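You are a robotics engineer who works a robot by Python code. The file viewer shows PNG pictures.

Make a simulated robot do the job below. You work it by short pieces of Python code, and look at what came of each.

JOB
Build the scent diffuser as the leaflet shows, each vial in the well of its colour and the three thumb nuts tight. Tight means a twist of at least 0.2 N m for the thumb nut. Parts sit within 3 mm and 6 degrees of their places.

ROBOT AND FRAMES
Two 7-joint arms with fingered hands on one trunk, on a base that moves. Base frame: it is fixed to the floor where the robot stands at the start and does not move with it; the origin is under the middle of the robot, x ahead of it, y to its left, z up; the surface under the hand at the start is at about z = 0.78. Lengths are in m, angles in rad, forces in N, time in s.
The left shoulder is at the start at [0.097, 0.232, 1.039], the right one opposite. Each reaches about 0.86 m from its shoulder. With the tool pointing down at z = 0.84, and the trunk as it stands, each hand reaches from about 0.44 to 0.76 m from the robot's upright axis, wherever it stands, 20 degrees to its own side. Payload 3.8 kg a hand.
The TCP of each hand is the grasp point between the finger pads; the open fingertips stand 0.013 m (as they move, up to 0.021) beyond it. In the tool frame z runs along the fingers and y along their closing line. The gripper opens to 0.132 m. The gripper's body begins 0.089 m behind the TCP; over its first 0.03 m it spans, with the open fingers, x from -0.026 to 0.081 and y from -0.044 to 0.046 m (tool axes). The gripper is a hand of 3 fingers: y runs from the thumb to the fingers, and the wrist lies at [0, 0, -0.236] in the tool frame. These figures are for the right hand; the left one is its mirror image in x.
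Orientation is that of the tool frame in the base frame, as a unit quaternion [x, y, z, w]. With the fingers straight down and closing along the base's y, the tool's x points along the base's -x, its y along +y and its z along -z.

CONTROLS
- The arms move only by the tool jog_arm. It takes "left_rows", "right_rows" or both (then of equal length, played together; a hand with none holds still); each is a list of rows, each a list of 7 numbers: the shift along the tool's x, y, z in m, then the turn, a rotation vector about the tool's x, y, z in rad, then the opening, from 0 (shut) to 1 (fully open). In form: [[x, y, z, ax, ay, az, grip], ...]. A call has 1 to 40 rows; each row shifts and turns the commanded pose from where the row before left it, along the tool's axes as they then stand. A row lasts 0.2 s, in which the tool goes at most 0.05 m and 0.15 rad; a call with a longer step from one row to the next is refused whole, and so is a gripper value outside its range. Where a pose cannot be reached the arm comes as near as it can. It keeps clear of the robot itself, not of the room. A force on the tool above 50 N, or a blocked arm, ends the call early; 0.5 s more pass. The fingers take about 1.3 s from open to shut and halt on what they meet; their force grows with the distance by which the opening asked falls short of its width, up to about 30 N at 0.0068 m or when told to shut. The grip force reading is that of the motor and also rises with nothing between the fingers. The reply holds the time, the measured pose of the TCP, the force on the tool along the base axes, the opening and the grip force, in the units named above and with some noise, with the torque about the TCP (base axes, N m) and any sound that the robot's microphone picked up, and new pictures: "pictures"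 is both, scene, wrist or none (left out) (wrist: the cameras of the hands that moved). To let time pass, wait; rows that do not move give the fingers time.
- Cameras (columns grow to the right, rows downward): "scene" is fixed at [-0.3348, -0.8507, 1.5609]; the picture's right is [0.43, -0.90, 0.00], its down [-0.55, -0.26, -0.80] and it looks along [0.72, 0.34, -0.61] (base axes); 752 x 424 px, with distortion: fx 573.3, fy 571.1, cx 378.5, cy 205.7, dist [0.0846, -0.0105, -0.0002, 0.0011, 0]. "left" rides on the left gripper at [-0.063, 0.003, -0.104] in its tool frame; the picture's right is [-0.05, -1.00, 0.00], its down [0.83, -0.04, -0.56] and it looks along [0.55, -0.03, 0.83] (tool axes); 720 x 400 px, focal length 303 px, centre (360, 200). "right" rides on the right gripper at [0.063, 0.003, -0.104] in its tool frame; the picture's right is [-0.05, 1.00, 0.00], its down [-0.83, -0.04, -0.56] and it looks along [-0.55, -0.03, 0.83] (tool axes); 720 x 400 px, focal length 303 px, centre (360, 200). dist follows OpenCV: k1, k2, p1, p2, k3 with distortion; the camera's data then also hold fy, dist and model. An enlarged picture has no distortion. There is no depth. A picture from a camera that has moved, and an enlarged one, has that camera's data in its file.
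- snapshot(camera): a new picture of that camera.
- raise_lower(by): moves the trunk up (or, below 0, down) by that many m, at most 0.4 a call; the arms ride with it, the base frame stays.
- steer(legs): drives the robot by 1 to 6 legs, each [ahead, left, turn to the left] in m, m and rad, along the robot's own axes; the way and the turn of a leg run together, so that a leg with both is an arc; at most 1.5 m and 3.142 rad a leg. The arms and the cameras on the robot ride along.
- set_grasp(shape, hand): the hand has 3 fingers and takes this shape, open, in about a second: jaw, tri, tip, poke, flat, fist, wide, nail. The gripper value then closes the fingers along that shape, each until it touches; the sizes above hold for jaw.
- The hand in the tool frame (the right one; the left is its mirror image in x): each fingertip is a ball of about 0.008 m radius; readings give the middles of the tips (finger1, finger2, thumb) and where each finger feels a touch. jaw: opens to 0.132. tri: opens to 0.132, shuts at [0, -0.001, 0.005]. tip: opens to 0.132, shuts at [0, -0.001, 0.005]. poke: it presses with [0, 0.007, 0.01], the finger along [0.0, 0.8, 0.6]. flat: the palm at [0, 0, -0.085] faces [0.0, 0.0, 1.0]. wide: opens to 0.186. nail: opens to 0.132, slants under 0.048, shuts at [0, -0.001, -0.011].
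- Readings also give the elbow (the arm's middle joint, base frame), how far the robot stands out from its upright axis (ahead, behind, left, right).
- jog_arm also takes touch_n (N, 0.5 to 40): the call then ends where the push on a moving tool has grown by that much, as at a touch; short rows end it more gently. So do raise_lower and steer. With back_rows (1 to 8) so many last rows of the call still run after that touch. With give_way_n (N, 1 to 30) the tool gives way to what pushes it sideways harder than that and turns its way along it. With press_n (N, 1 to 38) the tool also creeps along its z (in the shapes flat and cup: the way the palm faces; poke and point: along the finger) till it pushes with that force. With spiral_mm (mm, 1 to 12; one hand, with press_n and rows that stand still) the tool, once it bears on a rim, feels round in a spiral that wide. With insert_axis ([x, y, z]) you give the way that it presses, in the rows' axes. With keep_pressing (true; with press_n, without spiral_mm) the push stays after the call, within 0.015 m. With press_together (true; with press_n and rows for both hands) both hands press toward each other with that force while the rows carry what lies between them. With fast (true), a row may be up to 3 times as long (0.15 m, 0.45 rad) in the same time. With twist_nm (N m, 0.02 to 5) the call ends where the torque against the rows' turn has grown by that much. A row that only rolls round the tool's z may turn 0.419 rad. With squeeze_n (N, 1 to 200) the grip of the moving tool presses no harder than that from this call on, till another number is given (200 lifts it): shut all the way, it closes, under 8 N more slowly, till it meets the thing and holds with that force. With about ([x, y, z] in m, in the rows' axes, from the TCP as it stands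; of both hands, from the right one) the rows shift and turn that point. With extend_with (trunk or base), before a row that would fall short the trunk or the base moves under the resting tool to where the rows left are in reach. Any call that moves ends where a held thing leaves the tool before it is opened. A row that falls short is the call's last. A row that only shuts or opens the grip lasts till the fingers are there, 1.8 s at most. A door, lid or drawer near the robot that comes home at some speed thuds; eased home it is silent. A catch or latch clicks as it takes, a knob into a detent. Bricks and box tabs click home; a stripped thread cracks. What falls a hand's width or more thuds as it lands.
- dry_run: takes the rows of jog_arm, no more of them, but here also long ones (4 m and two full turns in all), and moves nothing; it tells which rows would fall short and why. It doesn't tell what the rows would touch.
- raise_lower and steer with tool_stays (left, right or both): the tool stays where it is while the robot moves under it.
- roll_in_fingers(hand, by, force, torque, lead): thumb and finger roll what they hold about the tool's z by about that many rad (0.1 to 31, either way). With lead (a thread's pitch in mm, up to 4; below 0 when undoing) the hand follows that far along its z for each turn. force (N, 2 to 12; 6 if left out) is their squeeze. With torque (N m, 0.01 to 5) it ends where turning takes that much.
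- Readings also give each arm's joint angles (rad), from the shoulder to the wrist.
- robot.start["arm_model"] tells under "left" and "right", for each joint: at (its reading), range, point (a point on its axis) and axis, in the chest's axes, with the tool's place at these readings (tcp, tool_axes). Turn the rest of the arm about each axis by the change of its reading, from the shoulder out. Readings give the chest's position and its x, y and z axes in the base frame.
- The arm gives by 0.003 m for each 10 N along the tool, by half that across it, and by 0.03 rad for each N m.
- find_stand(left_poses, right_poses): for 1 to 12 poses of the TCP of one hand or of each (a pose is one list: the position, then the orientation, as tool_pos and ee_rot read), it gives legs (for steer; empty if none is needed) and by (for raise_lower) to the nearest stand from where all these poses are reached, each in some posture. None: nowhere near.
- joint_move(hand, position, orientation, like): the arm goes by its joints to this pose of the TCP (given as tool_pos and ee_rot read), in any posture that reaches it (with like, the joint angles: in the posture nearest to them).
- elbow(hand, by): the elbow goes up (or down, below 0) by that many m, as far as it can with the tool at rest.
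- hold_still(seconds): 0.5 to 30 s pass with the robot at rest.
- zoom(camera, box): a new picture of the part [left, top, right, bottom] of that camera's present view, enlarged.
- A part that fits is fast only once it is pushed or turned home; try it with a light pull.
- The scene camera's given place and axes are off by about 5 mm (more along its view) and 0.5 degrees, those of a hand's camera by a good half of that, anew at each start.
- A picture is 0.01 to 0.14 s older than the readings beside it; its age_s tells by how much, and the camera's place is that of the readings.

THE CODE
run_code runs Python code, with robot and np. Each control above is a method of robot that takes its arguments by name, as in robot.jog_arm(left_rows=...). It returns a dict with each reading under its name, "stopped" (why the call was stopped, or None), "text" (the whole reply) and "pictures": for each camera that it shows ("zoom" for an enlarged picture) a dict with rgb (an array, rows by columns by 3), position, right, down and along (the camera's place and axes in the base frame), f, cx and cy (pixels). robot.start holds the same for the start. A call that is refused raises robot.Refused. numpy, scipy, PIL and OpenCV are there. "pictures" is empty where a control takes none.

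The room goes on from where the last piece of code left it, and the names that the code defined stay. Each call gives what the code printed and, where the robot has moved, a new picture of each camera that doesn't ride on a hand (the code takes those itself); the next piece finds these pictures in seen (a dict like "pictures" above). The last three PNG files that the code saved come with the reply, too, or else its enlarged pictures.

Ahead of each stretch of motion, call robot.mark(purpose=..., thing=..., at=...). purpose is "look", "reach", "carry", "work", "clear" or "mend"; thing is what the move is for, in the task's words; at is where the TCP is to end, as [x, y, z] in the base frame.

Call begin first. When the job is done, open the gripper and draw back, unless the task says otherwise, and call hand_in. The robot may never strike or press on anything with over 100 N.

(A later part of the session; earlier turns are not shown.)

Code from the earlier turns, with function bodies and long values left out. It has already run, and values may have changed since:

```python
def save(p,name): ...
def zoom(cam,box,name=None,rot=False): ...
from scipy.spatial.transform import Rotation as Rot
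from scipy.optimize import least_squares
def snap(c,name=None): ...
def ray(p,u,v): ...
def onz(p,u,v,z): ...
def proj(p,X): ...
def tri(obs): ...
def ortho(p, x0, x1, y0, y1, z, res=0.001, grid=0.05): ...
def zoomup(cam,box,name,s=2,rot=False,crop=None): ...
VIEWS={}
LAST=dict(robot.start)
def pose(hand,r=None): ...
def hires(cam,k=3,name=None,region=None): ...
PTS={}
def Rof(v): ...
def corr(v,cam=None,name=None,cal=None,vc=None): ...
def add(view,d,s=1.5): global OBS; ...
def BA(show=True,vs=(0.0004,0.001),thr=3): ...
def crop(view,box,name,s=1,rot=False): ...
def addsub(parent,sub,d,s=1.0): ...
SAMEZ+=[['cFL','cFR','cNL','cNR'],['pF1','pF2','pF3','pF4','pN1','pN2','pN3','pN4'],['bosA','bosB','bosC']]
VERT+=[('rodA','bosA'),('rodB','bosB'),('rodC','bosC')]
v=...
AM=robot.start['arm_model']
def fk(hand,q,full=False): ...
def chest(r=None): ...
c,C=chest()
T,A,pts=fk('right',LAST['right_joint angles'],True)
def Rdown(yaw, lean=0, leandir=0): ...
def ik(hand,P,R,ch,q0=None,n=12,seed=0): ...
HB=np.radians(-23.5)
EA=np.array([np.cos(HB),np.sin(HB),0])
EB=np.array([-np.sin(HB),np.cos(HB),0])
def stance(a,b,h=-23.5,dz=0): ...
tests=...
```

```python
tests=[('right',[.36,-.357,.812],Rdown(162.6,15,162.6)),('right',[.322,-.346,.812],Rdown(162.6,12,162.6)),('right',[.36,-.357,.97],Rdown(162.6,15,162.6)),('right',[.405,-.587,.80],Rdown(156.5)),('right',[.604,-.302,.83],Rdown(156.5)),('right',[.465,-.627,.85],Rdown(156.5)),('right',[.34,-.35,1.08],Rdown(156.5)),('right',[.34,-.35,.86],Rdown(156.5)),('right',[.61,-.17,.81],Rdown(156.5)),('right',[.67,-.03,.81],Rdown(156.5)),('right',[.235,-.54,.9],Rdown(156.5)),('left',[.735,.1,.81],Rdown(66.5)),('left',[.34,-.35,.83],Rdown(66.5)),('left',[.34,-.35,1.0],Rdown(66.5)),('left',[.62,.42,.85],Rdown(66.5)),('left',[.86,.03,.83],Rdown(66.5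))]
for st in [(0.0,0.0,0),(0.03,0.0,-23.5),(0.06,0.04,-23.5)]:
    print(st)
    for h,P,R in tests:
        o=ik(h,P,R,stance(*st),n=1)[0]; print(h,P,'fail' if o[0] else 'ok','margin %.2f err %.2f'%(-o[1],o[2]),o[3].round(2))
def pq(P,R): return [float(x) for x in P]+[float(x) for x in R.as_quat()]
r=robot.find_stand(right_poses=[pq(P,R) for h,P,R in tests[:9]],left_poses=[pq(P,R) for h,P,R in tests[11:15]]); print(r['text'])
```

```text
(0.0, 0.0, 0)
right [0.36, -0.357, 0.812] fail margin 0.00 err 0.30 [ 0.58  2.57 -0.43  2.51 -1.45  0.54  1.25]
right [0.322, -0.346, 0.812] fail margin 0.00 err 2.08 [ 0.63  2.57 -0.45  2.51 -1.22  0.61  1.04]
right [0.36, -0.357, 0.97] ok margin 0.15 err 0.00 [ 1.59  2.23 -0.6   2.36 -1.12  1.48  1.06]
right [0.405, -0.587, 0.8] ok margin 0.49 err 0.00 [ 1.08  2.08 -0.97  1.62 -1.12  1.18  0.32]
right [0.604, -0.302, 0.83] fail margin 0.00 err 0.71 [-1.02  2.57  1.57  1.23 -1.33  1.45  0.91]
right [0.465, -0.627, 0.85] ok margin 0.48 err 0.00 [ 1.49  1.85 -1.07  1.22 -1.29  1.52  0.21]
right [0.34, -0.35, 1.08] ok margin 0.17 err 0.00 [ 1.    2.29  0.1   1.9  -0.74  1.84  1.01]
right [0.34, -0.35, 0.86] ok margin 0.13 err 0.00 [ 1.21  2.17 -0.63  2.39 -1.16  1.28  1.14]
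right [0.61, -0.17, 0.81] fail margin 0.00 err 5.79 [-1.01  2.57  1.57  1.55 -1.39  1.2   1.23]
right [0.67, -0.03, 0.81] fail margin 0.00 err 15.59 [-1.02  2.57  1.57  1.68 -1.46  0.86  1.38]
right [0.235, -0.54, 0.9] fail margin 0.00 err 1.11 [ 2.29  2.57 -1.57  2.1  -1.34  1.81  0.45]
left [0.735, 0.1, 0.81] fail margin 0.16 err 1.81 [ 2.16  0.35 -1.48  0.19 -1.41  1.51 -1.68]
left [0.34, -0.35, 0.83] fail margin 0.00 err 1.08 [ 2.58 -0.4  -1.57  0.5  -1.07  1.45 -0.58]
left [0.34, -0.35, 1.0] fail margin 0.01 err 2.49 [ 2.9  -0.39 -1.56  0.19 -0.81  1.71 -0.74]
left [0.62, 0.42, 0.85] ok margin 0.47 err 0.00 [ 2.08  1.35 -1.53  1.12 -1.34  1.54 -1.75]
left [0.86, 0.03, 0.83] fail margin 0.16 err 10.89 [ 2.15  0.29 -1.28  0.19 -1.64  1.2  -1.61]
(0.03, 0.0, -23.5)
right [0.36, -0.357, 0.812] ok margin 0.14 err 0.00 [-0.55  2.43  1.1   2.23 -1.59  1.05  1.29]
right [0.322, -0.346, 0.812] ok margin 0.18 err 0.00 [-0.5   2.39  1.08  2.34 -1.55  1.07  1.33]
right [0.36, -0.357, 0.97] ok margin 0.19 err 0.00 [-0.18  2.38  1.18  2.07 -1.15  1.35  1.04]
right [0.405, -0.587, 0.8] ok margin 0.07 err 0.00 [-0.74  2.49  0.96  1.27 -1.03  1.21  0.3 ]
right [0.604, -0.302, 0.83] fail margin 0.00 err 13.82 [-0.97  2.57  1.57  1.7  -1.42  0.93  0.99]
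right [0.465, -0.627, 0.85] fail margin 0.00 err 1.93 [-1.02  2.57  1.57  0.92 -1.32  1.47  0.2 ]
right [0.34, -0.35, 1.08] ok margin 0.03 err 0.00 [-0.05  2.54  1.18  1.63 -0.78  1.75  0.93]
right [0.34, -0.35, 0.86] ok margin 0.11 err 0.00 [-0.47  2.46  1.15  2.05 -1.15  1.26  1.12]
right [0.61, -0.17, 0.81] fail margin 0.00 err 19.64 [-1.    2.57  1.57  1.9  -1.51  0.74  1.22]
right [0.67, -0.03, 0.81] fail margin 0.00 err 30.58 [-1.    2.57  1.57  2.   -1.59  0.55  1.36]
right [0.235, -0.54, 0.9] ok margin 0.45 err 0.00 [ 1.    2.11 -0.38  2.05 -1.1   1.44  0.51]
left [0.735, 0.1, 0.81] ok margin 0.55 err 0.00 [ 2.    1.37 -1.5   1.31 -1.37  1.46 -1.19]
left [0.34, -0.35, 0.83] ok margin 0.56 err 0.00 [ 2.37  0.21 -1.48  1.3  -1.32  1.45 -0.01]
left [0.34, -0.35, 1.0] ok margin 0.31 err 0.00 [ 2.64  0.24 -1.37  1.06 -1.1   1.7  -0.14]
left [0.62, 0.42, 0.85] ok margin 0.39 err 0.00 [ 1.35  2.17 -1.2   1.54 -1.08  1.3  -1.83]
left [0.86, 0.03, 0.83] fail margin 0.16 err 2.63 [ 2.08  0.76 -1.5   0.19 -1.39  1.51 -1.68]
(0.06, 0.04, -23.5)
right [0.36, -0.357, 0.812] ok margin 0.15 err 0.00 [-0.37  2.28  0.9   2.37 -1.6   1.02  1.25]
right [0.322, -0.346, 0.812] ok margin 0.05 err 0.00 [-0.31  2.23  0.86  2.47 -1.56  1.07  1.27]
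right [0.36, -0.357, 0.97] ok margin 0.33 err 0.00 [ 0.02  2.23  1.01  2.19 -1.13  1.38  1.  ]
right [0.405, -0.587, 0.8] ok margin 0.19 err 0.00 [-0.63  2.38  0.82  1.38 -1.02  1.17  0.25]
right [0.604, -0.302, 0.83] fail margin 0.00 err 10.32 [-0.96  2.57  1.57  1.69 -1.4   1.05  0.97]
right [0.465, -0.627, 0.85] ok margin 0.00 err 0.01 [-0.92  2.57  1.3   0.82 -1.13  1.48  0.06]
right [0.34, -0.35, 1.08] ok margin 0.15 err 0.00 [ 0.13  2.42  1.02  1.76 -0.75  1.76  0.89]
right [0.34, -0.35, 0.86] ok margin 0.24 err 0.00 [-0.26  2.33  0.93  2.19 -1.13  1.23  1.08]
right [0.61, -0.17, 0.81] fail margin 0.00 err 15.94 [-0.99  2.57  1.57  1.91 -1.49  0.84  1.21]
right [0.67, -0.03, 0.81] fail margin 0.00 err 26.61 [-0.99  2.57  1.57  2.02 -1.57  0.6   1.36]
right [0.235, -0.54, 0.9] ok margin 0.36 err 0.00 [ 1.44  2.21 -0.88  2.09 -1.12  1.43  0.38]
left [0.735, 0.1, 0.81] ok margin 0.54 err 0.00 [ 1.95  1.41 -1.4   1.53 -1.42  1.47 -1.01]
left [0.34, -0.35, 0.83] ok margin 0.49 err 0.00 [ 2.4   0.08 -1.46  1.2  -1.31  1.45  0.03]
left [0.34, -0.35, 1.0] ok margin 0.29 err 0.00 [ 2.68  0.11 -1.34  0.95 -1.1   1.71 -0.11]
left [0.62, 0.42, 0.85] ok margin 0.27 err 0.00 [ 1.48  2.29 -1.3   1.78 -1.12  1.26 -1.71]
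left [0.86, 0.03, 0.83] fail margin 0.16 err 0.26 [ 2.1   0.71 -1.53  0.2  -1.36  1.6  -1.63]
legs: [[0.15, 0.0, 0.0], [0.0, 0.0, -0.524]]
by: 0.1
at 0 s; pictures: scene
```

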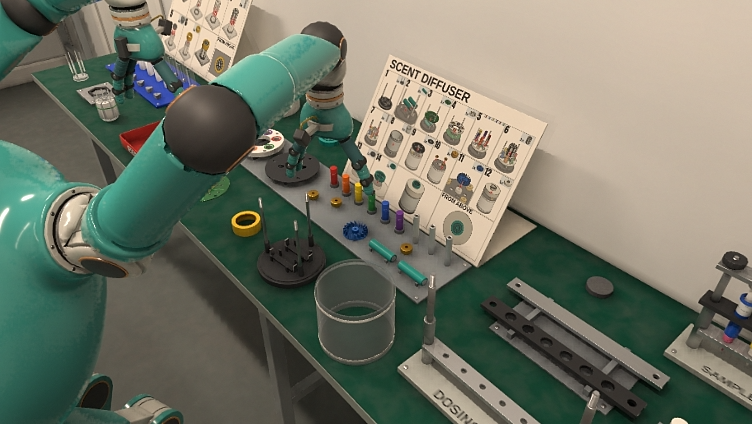

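```python
Q0={'right':[1.7,1.6,-1.2,1.6,-1.3,1.45,0.8],'left':[2.0,1.2,-1.4,1.4,-1.3,1.45,-0.8]}
for st in [(0.03,0.0,-23.5),(0.06,0.04,-23.5),(0.09,0.06,-23.5)]:
    print(st)
    for h,P,R in tests:
        o=ik(h,P,R,stance(*st),q0=Q0[h],n=1)[0]; print(h,P,'fail' if o[0] else 'ok','margin %.2f err %.2f'%(-o[1],o[2]),o[3].round(2))
S=corr('S0')
print('leg',onz(S,778,925,0.755),onz(S,840,990,0.755),onz(S,280,385,0.755))
print('edge',onz(S,128,230,0.78),onz(S,560,668,0.78),onz(S,1160,1262,0.78))
print('shell top',onz(S,1066,865,0.90),'bottom',onz(S,1070,997,0.78))
```

```text
(0.03, 0.0, -23.5)
right [0.36, -0.357, 0.812] ok margin 0.14 err 0.00 [ 1.96  1.41 -1.33  2.38 -1.74  1.38  1.35]
right [0.322, -0.346, 0.812] ok margin 0.04 err 0.00 [ 1.94  1.45 -1.29  2.47 -1.68  1.41  1.4 ]
right [0.36, -0.357, 0.97] ok margin 0.30 err 0.00 [ 2.31  1.45 -1.2   2.22 -1.31  1.62  1.21]
right [0.405, -0.587, 0.8] ok margin 0.58 err 0.00 [ 1.95  1.44 -1.46  1.48 -1.4   1.43  0.47]
right [0.604, -0.302, 0.83] ok margin 0.51 err 0.00 [ 2.24  0.58 -1.58  0.92 -1.3   1.5   0.81]
right [0.465, -0.627, 0.85] ok margin 0.47 err 0.00 [ 2.12  1.22 -1.57  1.   -1.32  1.54  0.23]
right [0.34, -0.35, 1.08] ok margin 0.09 err 0.00 [ 2.61  1.32 -1.31  1.81 -0.95  1.92  1.18]
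right [0.34, -0.35, 0.86] ok margin 0.31 err 0.00 [ 2.16  1.39 -1.39  2.21 -1.32  1.5   1.29]
right [0.61, -0.17, 0.81] ok margin 0.53 err 0.00 [ 2.26  0.3  -1.56  0.81 -1.31  1.48  0.98]
right [0.67, -0.03, 0.81] fail margin 0.16 err 4.13 [ 2.31 -0.18 -1.51  0.19 -1.33  1.4   0.86]
right [0.235, -0.54, 0.9] ok margin 0.46 err 0.00 [ 1.04  2.1  -0.41  2.05 -1.12  1.46  0.52]
left [0.735, 0.1, 0.81] ok margin 0.55 err 0.00 [ 2.    1.37 -1.5   1.31 -1.37  1.46 -1.19]
left [0.34, -0.35, 0.83] ok margin 0.56 err 0.00 [ 2.37  0.21 -1.48  1.3  -1.32  1.45 -0.01]
left [0.34, -0.35, 1.0] ok margin 0.31 err 0.00 [ 2.64  0.24 -1.37  1.06 -1.1   1.7  -0.14]
left [0.62, 0.42, 0.85] ok margin 0.39 err 0.00 [ 1.3   2.18 -1.16  1.54 -1.06  1.29 -1.84]
left [0.86, 0.03, 0.83] fail margin 0.16 err 2.63 [ 2.09  0.76 -1.6   0.19 -1.29  1.5  -1.68]
(0.06, 0.04, -23.5)
right [0.36, -0.357, 0.812] ok margin 0.02 err 0.00 [ 1.72  1.57 -1.08  2.49 -1.73  1.4   1.28]
right [0.322, -0.346, 0.812] fail margin 0.00 err 0.74 [ 1.08  1.14 -0.21  2.51 -1.74  2.01  1.21]
right [0.36, -0.357, 0.97] ok margin 0.19 err 0.00 [ 2.21  1.62 -1.06  2.32 -1.26  1.64  1.15]
right [0.405, -0.587, 0.8] ok margin 0.59 err 0.00 [ 1.87  1.57 -1.4   1.56 -1.4   1.42  0.41]
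right [0.604, -0.302, 0.83] ok margin 0.54 err 0.00 [ 2.22  0.77 -1.57  1.23 -1.32  1.47  0.92]
right [0.465, -0.627, 0.85] ok margin 0.47 err 0.00 [ 2.07  1.36 -1.52  1.12 -1.34  1.54  0.21]
right [0.34, -0.35, 1.08] ok margin 0.04 err 0.00 [ 2.58  1.46 -1.24  1.92 -0.91  1.97  1.18]
right [0.34, -0.35, 0.86] ok margin 0.19 err 0.00 [ 2.06  1.56 -1.29  2.33 -1.31  1.52  1.24]
right [0.61, -0.17, 0.81] ok margin 0.57 err 0.00 [ 2.25  0.51 -1.56  1.19 -1.34  1.44  1.14]
right [0.67, -0.03, 0.81] fail margin 0.16 err 0.94 [ 2.32 -0.17 -1.54  0.19 -1.29  1.53  0.84]
right [0.235, -0.54, 0.9] ok margin 0.36 err 0.00 [ 1.44  2.21 -0.88  2.09 -1.12  1.43  0.38]
left [0.735, 0.1, 0.81] ok margin 0.56 err 0.00 [ 2.    1.41 -1.47  1.53 -1.39  1.44 -1.01]
left [0.34, -0.35, 0.83] ok margin 0.49 err 0.00 [ 2.4   0.08 -1.46  1.2  -1.31  1.45  0.03]
left [0.34, -0.35, 1.0] ok margin 0.29 err 0.00 [ 2.68  0.11 -1.34  0.95 -1.1   1.71 -0.11]
left [0.62, 0.42, 0.85] ok margin 0.27 err 0.00 [ 1.48  2.29 -1.3   1.78 -1.12  1.26 -1.71]
left [0.86, 0.03, 0.83] fail margin 0.16 err 0.26 [ 2.11  0.71 -1.55  0.2  -1.33  1.6  -1.63]
(0.09, 0.06, -23.5)
right [0.36, -0.357, 0.812] fail margin 0.00 err 0.82 [ 0.98  1.13 -0.11  2.51 -1.8   2.01  1.12]
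right [0.322, -0.346, 0.812] fail margin 0.00 err 2.50 [ 0.96  1.18 -0.07  2.51 -1.64  2.01  1.15]
right [0.36, -0.357, 0.97] ok margin 0.11 err 0.00 [ 2.06  1.72 -0.86  2.4  -1.19  1.66  1.14]
right [0.405, -0.587, 0.8] ok margin 0.60 err 0.00 [ 1.78  1.67 -1.33  1.65 -1.4   1.41  0.4 ]
right [0.604, -0.302, 0.83] ok margin 0.55 err 0.00 [ 2.21  0.89 -1.55  1.44 -1.34  1.45  1.  ]
right [0.465, -0.627, 0.85] ok margin 0.47 err 0.00 [ 2.04  1.48 -1.49  1.25 -1.35  1.53  0.22]
right [0.34, -0.35, 1.08] ok margin 0.00 err 0.00 [ 2.54  1.55 -1.14  2.   -0.86  2.    1.21]
right [0.34, -0.35, 0.86] ok margin 0.08 err 0.00 [ 1.92  1.66 -1.13  2.43 -1.29  1.54  1.24]
right [0.61, -0.17, 0.81] ok margin 0.59 err 0.00 [ 2.24  0.62 -1.55  1.41 -1.36  1.42  1.25]
right [0.67, -0.03, 0.81] ok margin 0.47 err 0.00 [ 2.31  0.07 -1.53  0.71 -1.31  1.49  1.11]
right [0.235, -0.54, 0.9] ok margin 0.26 err 0.00 [ 1.63  2.31 -1.08  2.13 -1.13  1.44  0.3 ]
left [0.735, 0.1, 0.81] ok margin 0.57 err 0.00 [ 1.98  1.46 -1.45  1.69 -1.41  1.44 -0.9 ]
left [0.34, -0.35, 0.83] ok margin 0.42 err 0.00 [ 2.42  0.02 -1.45  1.19 -1.31  1.45  0.09]
left [0.34, -0.35, 1.0] ok margin 0.26 err 0.00 [ 2.71  0.05 -1.3   0.93 -1.1   1.72 -0.05]
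left [0.62, 0.42, 0.85] ok margin 0.18 err 0.00 [ 1.57  2.39 -1.38  1.92 -1.15  1.25 -1.67]
left [0.86, 0.03, 0.83] ok margin 0.48 err 0.00 [ 2.12  0.97 -1.57  0.8  -1.32  1.53 -1.3 ]
leg [ 0.2349 -0.3423  0.755 ] [ 0.2074 -0.4057  0.755 ] [0.5957 0.4603 0.755 ]
edge [0.7374 0.8165 0.78  ] [ 0.3553 -0.0764  0.78  ] [ 0.1113 -0.6599  0.78  ]
shell top [ 0.2331 -0.5484  0.9   ] bottom [ 0.2429 -0.5428  0.78  ]
at 0 s; pictures: none, as the robot has not moved
```

```python
def vert_top(p,base,u,v):
    o,d=ray(p,u,v); t=((base[:2]-o[:2])@d[:2])/(d[:2]@d[:2]); return o+d*t
b=onz(S,1280,1078,0.795); print(b,vert_top(S,b,1298,822))
def ab(P): return np.array([np.dot(P[:2],EA[:2]),np.dot(P[:2],EB[:2])])
print(ab(b))
for z in (0.88,0.89,0.9,0.91): print(z,onz(S,1066,865,z),np.linalg.norm(onz(S,945,865,z)-onz(S,1187,865,z)))
print(np.linalg.norm(onz(S,957,1000,0.78)-onz(S,1184,1000,0.78)))
```

```text
[ 0.2303 -0.6769  0.795 ] [ 0.2299 -0.6755  0.9875]
[ 0.4812 -0.529 ]
0.88 [ 0.2502 -0.5391  0.88  ] 0.1322790998589648
0.89 [ 0.2416 -0.5438  0.89  ] 0.13033695377218696
0.9 [ 0.2331 -0.5484  0.9   ] 0.128394807685409
0.91 [ 0.2245 -0.553   0.91  ] 0.1264526615986312
0.13105016474678338
at 0 s; pictures: none, as the robot has not moved
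```

```python
from scipy.spatial.transform import Slerp
GRIP={'left':1.0,'right':1.0}
def upd(r):
    for k,v in r.items():
        if k not in('pictures','text'): LAST[k]=v
    return r
def rep(r,hands=('right',)):
    s='stopped: %s | t %s'%(r.get('stopped'),r.get('clock'))
    for h in hands:
        P,R=pose(h); M=R.as_matrix()
        s+='\n %s P %s yaw %.1f zaxis %s F %s T %s gap %s gf %s q %s'%(h,P,np.degrees(np.arctan2(M[1,1],M[0,1]))%360,M[:,2].round(3),LAST[h+'_force'],LAST[h+'_wrist_torque'],LAST[h+'_finger_gap'],LAST[h+'_finger_force'],np.round(LAST[h+'_joint angles'],2).tolist())
    known=('clock','left_','right_','trunk travel','robot x','stands out','chest ')
    ex=[l for l in r['text'].split('\n') if not l.startswith(known)]
    if ex: s+='\n note: '+' / '.join(ex)
    print(s)
def plan(hand,wps,v=0.04,w=0.13,blend=0.04,vend=None,start=None,n=None):
    """wps: list of (P,R,grip[,speed per row]); corners are rounded; returns rows"""
    P0,R0_=start or pose(hand)
    Ps=[P0];Rs=[R0_];Gs=[GRIP[hand]];Vs=[]
    for wp in wps:
        Ps.append(Ps[-1] if wp[0] is None else np.array(wp[0],float)); Rs.append(Rs[-1] if wp[1] is None else wp[1]); Gs.append(Gs[-1] if wp[2] is None else wp[2]); Vs.append(wp[3] if len(wp)>3 else v)
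    K=len(wps); N=200; u=np.linspace(0,K,K*N+1); Ps=np.array(Ps)
    X=np.stack([np.interp(u,np.arange(K+1),Ps[:,i]) for i in range(3)],1)
    for k in range(1,K):
        la=np.linalg.norm(Ps[k]-Ps[k-1]); lb=np.linalg.norm(Ps[k+1]-Ps[k])
        if min(la,lb)<1e-5: continue
        b=blend[k-1] if np.ndim(blend) else blend
        fa=min(b/la,0.5); fb=min(b/lb,0.5); i0=int(round((k-fa)*N)); i1=int(round((k+fb)*N))
        if i1-i0<3: continue
        t=np.concatenate([np.linspace(0,.5,k*N-i0,endpoint=False),np.linspace(.5,1,i1-k*N+1)])[:,None]
        X[i0:i1+1]=(1-t)**2*X[i0].copy()+2*t*(1-t)*Ps[k]+t**2*X[i1].copy()
    sl=Slerp(np.arange(K+1),Rot.concatenate(Rs)); Q=sl(u)
    ds=np.linalg.norm(np.diff(X,axis=0),axis=1); da=(Q[:-1].inv()*Q[1:]).magnitude(); G=np.interp(u,np.arange(K+1),Gs)
    vv=np.repeat(Vs,N)
    s=np.concatenate([[0],np.cumsum(ds)]); sm=(s[1:]+s[:-1])/2
    acc=0.016
    vv=np.minimum(vv,np.sqrt(2*acc*sm+0.006**2)); vv=np.minimum(vv,np.sqrt(2*acc*0.7*(s[-1]-sm)+(vend or 0.004)**2))
    for i in range(len(vv)-2,-1,-1): vv[i]=min(vv[i],np.sqrt(vv[i+1]**2+2*acc*ds[i]))
    for i in range(1,len(vv)): vv[i]=min(vv[i],np.sqrt(vv[i-1]**2+2*acc*ds[i]))
    dt=np.maximum(np.maximum(ds/vv,da/w),np.abs(np.diff(G))/0.15)+1e-9
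    T=np.concatenate([[0],np.cumsum(dt)]); m=max(1,int(np.ceil(T[-1]-1e-6)))
    if n: m=max(m,n)
    ui=np.interp(np.linspace(0,T[-1],m+1),T,u); ui[-1]=K
    Xi=np.stack([np.interp(ui,u,X[:,i]) for i in range(3)],1); Qi=sl(ui); Gi=np.interp(ui,np.arange(K+1),Gs)
    rows=[]
    for i in range(m):
        rows.append([float(x) for x in np.concatenate([Qi[i].inv().apply(Xi[i+1]-Xi[i]),(Qi[i].inv()*Qi[i+1]).as_rotvec(),[np.clip(Gi[i+1],0,1)]])])
    return rows
def jog(hand,rows,quiet=False,**kw):
    r=upd(robot.jog_arm(**{hand+'_rows':rows},**kw)); GRIP[hand]=rows[-1][6]
    if not quiet: rep(r,(hand,))
    return r
def go(hand,wps,v=0.04,blend=0.04,quiet=False,settle=0,**kw):
    rows=plan(hand,wps,v=v,blend=blend); rows+=[[0]*6+[rows[-1][6]]]*settle
    assert len(rows)<=40,len(rows)
    return jog(hand,rows,quiet=quiet,**kw)
def go2(lw,rw,v=0.04,blend=0.04,dry=False,**kw):
    a=plan('left',lw,v=v,blend=blend); b=plan('right',rw,v=v,blend=blend); n=max(len(a),len(b))
    a=plan('left',lw,v=v,blend=blend,n=n); b=plan('right',rw,v=v,blend=blend,n=n); assert n<=40,n
    if dry: print(n,robot.dry_run(left_rows=a,right_rows=b)['text']); return
    r=upd(robot.jog_arm(left_rows=a,right_rows=b,**kw)); GRIP['left']=a[-1][6]; GRIP['right']=b[-1][6]; rep(r,('left','right')); return r
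def dry(hand,wps,**kw):
    rows=plan(hand,wps,**kw); print(len(rows),robot.dry_run(**{hand+'_rows':rows})['text'])
def AB(a,b,z): return a*EA+b*EB+np.array([0,0,z])
robot.mark(purpose='reach',thing='first cell (stand square to the bench)',at=AB(0.396,-0.428,0.99).tolist())
r=upd(robot.steer(legs=[[0.02,0.0,-0.41]])); print(r['text'])
```

```text
clock: 1.8
left_tool_pos: [0.3264, -0.2125, 1.0599]
left_ee_rot: [0.199, 0.98, 0.0, 0.0]
left_force: [0.6, -0.1, -0.5]
left_wrist_torque: [0.01, 0.0, 0.01]
left_finger_gap: 0.1321
left_finger_force: 0.0
left_shape: jaw
left_fingertips: [[-0.012, 0.0729, 0.0054], [0.0124, 0.074, 0.0051], [0.0002, -0.0747, 0.0039]]
left_joint angles: [2.503, 0.532, -0.99, 1.571, -1.129, 1.936, 0.18]
left_elbow: [0.4542, 0.0307, 1.1759]
right_tool_pos: [0.1978, -0.5426, 0.9901]
right_ee_rot: [0.199, 0.98, 0.0, -0.001]
right_force: [-0.4, -0.1, 0.6]
right_wrist_torque: [0.02, 0.03, -0.01]
right_finger_gap: 0.1319
right_finger_force: 0.2
right_shape: jaw
right_fingertips: [[0.0119, 0.0745, 0.0044], [-0.0129, 0.074, 0.0045], [-0.0006, -0.0745, 0.0038]]
right_joint angles: [0.953, 2.485, -0.412, 1.918, -0.763, 1.422, 1.754]
right_elbow: [-0.0901, -0.4605, 1.2475]
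trunk travel left (down, up): [-0.325, 0.157]
robot x, y, heading: [0.0189, -0.0019, -0.403]
stands out: [0.456, 0.283, 0.296, 0.534]
chest position: [0.0656, -0.0232, 1.026]
chest axes: [[0.79, -0.3339, -0.5142], [0.3893, 0.9211, 0.0], [0.4736, -0.2001, 0.8577]]
at 2 s; pictures: scene
```

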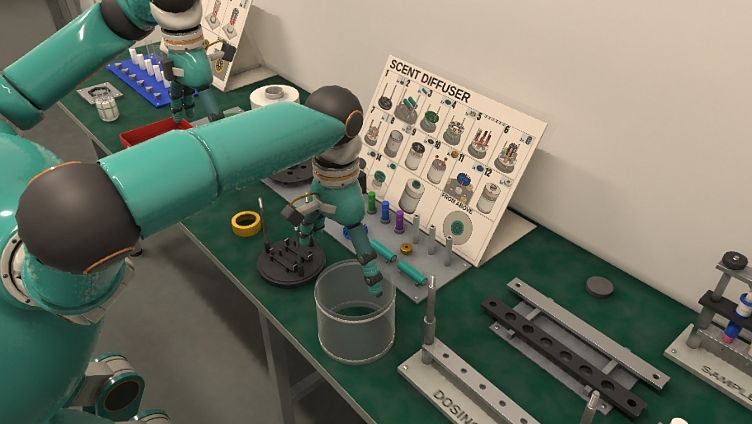

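```python
v,_=hires('right',3,'R1'); save(v,'r1.png')
v,_=hires('left',3,'L1')
v,_=hires('scene',4,'S1',region=(60,20,420,310)); save(v,'z2.png')
```

```text
at 2 s; pictures: z2.png
```

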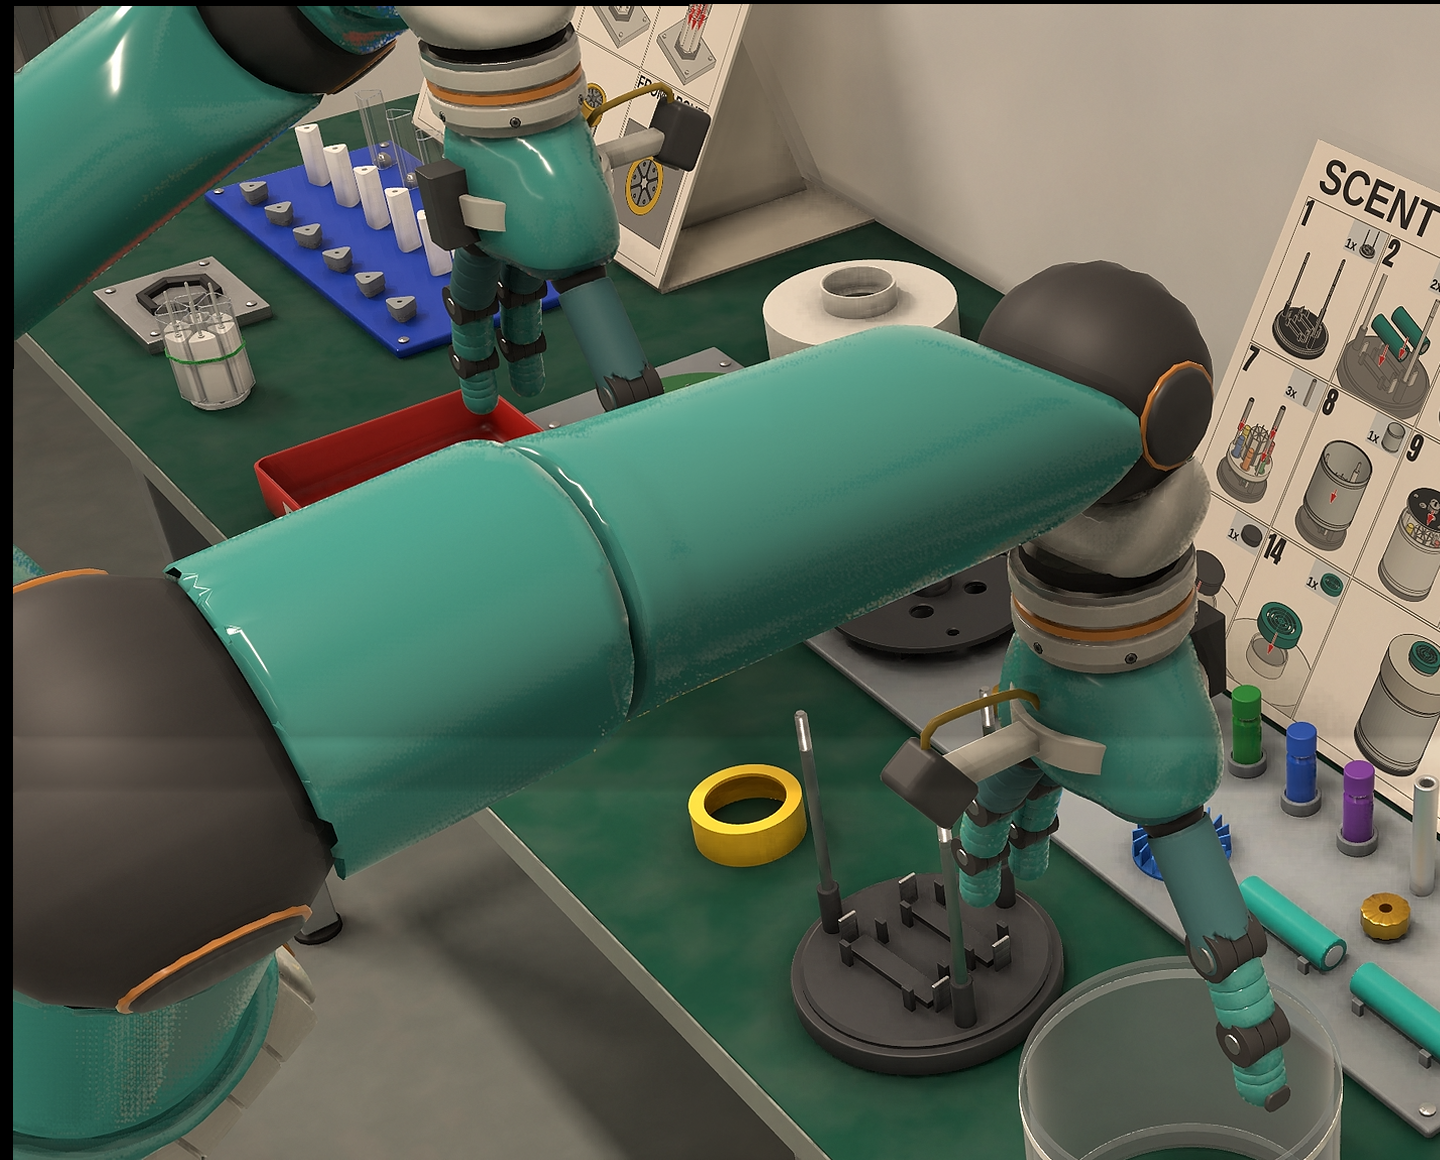

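View /workdir/runs/start0/r1.png

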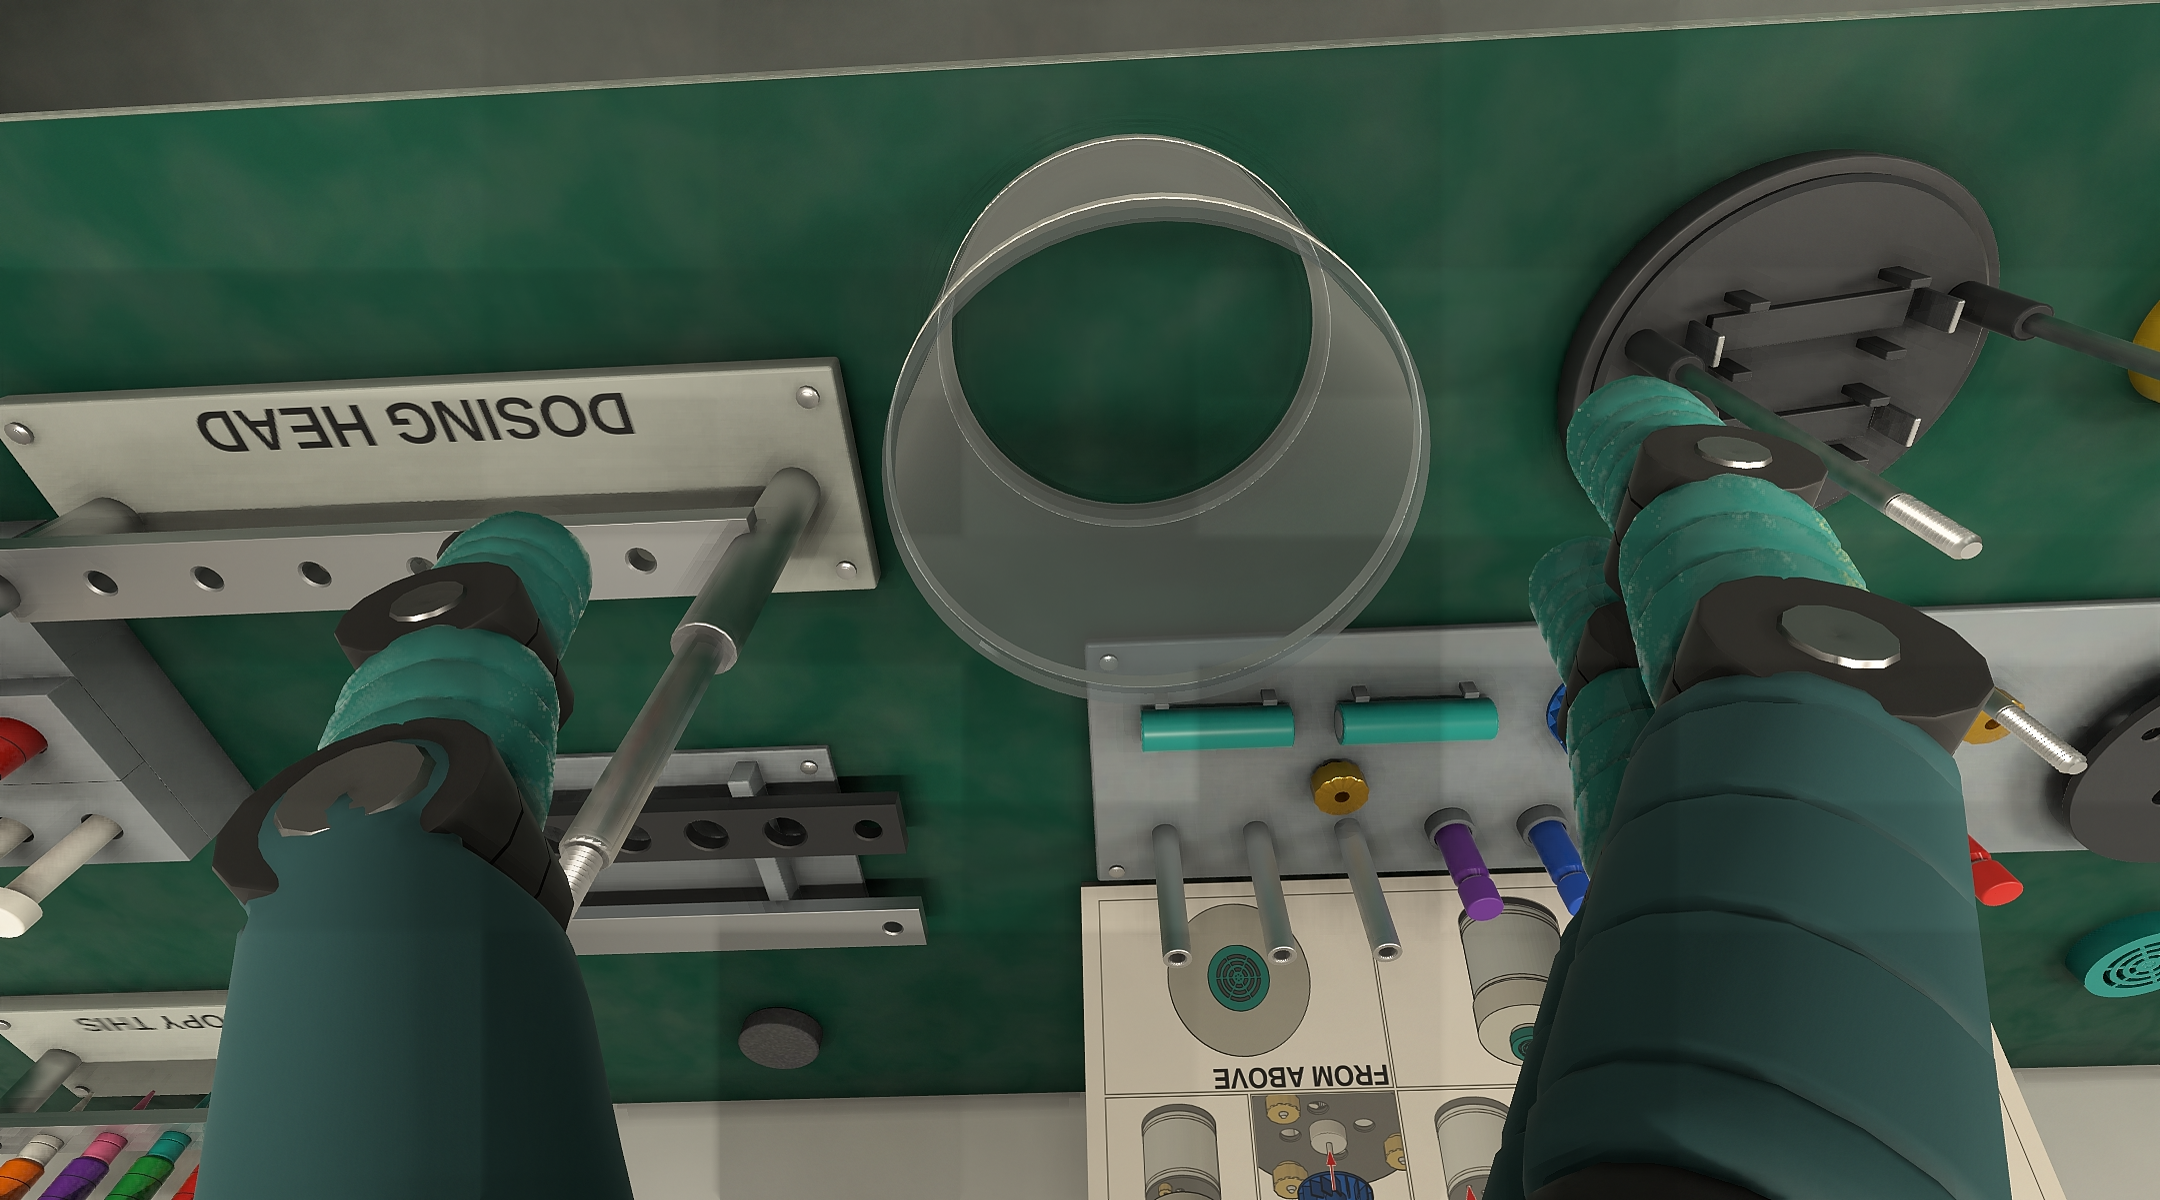

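```python
add('R1',dict(rodC=(1971,548),rodB=(2077,766),scrFR=(1108,662),scrBR=(1116,871),nut3=(1341,797),sp3=(1178,958),sp2=(1282,955),sp1=(1388,952),purple=(1485,909),red=(2001,889),gbar=(892,927),bbar=(868,829),scrG=(808,767),cNR=(1719,351),cNL=(1957,316),cFL=(1914,431),pN4=(1759,304),pN3=(1921,281),pN1=(1896,354),pF3=(1880,401),pN2=(1743,374),bosA=(2037,322),scrD1=(807,396),scrD2=(846,569),hD1=(641,560),filter=(779,1047)))
add('S0',dict(scrBR=(1394,793),scrD1=(1216,1101),hD1=(1336,1066),filter=(1789,854)))
SAMEZ+=[['scrFR','scrBR']]
BA()
for k in ['rodA','rodB','rodC','cFL','cFR','cNL','cNR','scrFR','scrBR','nut3','sp1','purple','filter']: print(k,PTS[k])
crop('L1',[1000,0,2160,700],'z1.png',1)
```

```text
scene [ 4.3 -0.2 -2.5 -5.8  7.4  4.8] sd [3.6 3.  5.  2.4 3.  2.6]
right [ 1.4 -1.3  4.   3.6 -1.8  2.3] sd [2.1 1.9 2.6 1.8 2.5 2.8]
left [-0.3  4.9 -1.5  0.5  0.3 -0.9] sd [1.9 2.7 2.3 3.  3.2 3.5]
L0 14 rms 0.99 [-0.   0.   0.1  0.  -0.   0. ] []
R0 29 rms 0.51 [ 0.  -0.  -0.2 -0.8  0.4  0.1] []
R1 25 rms 0.70 [ 0.   0.   0.2  0.6 -0.5 -0.3] []
S0 37 rms 0.55 [0. 0. 0. 0. 0. 0.] []
rodA [ 0.3369 -0.2995  0.9287]
rodB [ 0.3894 -0.367   0.9286]
rodC [ 0.3082 -0.3931  0.9287]
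cFL [ 0.3682 -0.3238  0.8127]
cFR [ 0.3479 -0.3898  0.8128]
cNL [ 0.3317 -0.3127  0.8128]
cNR [ 0.3118 -0.3787  0.8127]
scrFR [ 0.3582 -0.6091  0.7843]
scrBR [ 0.4801 -0.6607  0.7843]
nut3 [ 0.4639 -0.5423  0.7986]
sp1 [ 0.4997 -0.547   0.854 ]
purple [ 0.5188 -0.5031  0.8336]
filter [ 0.5277 -0.9019  0.7898]
at 2 s; pictures: z1.png
```

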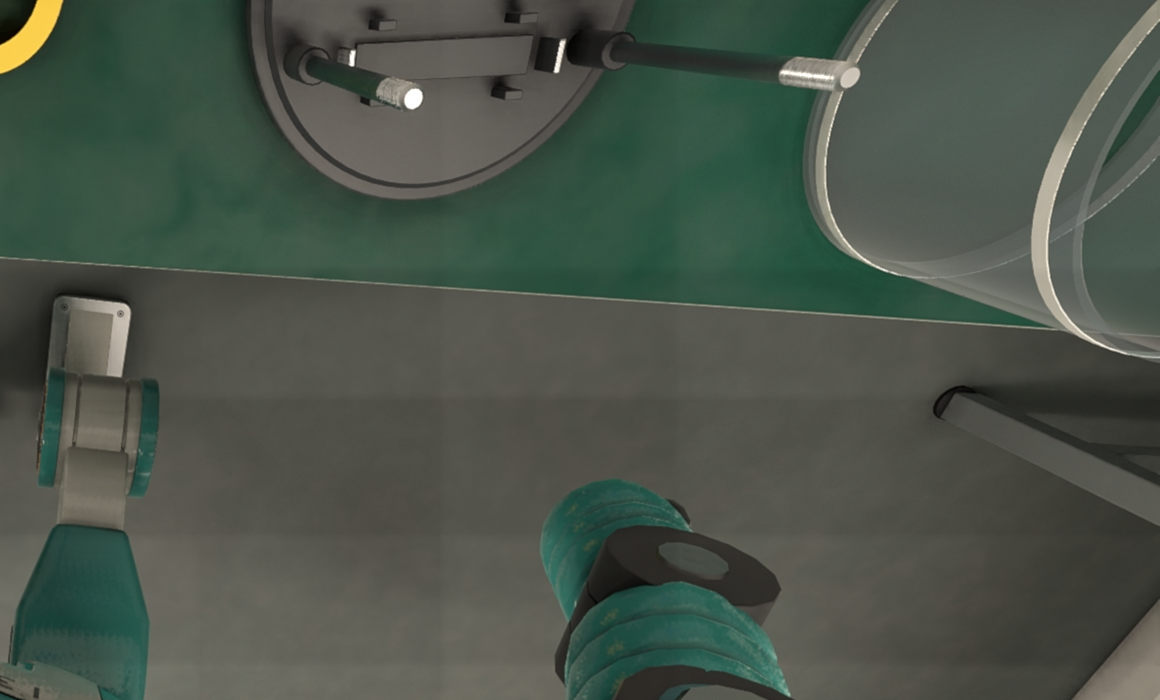

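```python
add('L1',dict(rodA=(1413,97),rodC=(1849,76),cNR=(1560,55),pN4=(1513,94),pN2=(1528,18),pN1=(1388,24),bosC=(1622,51)))
BA(show=False)
S=corr('S0'); R1=corr('R1'); R0c=corr('R0')
for z in (0.793,0.796): print(z,[ab(onz(R1,*uv,z)) for uv in [(1142,729),(1294,725),(1341,722),(1497,718)]],[ab(onz(S,*uv,z)) for uv in [(1182,775),(1273,846)]])
def gp(w): return float(np.clip(w/0.132,0,1))
lw=[(AB(0.66,0.33,0.98),Rdown(66.5),None)]
rw=[(AB(0.52,-0.34,0.975),Rdown(125),0.6),(AB(0.604,-0.289,0.885),Rdown(156.5),gp(0.034))]
go2(lw,rw,dry=True,blend=0.06)
```

```text
0.793 [array([ 0.602 , -0.3999]), array([ 0.6025, -0.3345]), array([ 0.6017, -0.3145]), array([ 0.6023, -0.248 ])] [array([ 0.6045, -0.315 ]), array([ 0.6033, -0.4003])]
0.796 [array([ 0.5993, -0.4001]), array([ 0.5998, -0.3353]), array([ 0.599 , -0.3155]), array([ 0.5996, -0.2497])] [array([ 0.6023, -0.3174]), array([ 0.6011, -0.4023])]
15 every row is in reach
left fingertips at the last pose, as now bent (base frame): [[0.776, 0.103, 0.975], [0.754, 0.113, 0.975], [0.706, -0.029, 0.976]]
right fingertips at the last pose, as now bent (base frame): [[0.366, -0.488, 0.881], [0.375, -0.466, 0.881], [0.507, -0.537, 0.882]]
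at 2 s; pictures: scene
```

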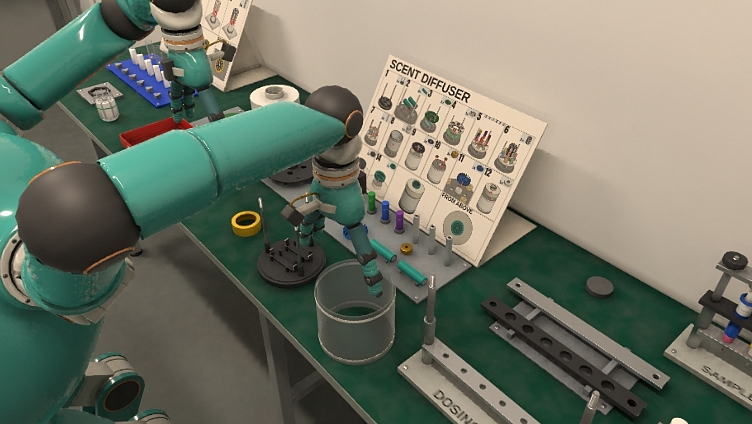

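```python
rw=[(AB(0.52,-0.335,0.975),Rdown(125),0.6),(AB(0.602,-0.282,0.875),Rdown(156.5),gp(0.034))]
robot.mark(purpose='reach',thing='first cell',at=rw[-1][0].tolist())
r=go2(lw,rw,blend=0.06)
print(LAST['right_fingertips'],LAST['right_elbow'],LAST['chest position'])
v,_=hires('right',3,'R2'); save(v,'r1.png')
v,_=hires('left',3,'L2'); save(v,'l1.png')
```

```text
stopped: None | t 5.3
 left P [0.7355 0.0395 0.979 ] yaw 66.6 zaxis [ 0.002  0.002 -1.   ] F [0.4, -0.7, -0.4] T [0.01, 0.01, -0.01] gap 0.1321 gf 0.0 q [2.29, 1.11, -1.38, 0.92, -1.41, 1.84, -1.24]
 right P [ 0.4423 -0.4995  0.8768] yaw 156.3 zaxis [-0.002 -0.001 -1.   ] F [-0.9, -0.8, 0.4] T [0.0, 0.01, -0.04] gap 0.0349 gf 0.1 q [-0.71, 2.57, 1.24, 1.28, -1.12, 1.44, 0.52]
 note: left joints allow a turn about the tool's z of: [1.745, -4.189] / right joints allow a turn about the tool's z of: [2.443, -3.491]
[[0.0123, 0.0239, 0.0045], [-0.0119, 0.0243, 0.0054], [0.0005, -0.0238, 0.0033]] [0.1427, -0.5037, 1.1395] [0.0656, -0.0232, 1.0258]
at 5 s; pictures: scene
```

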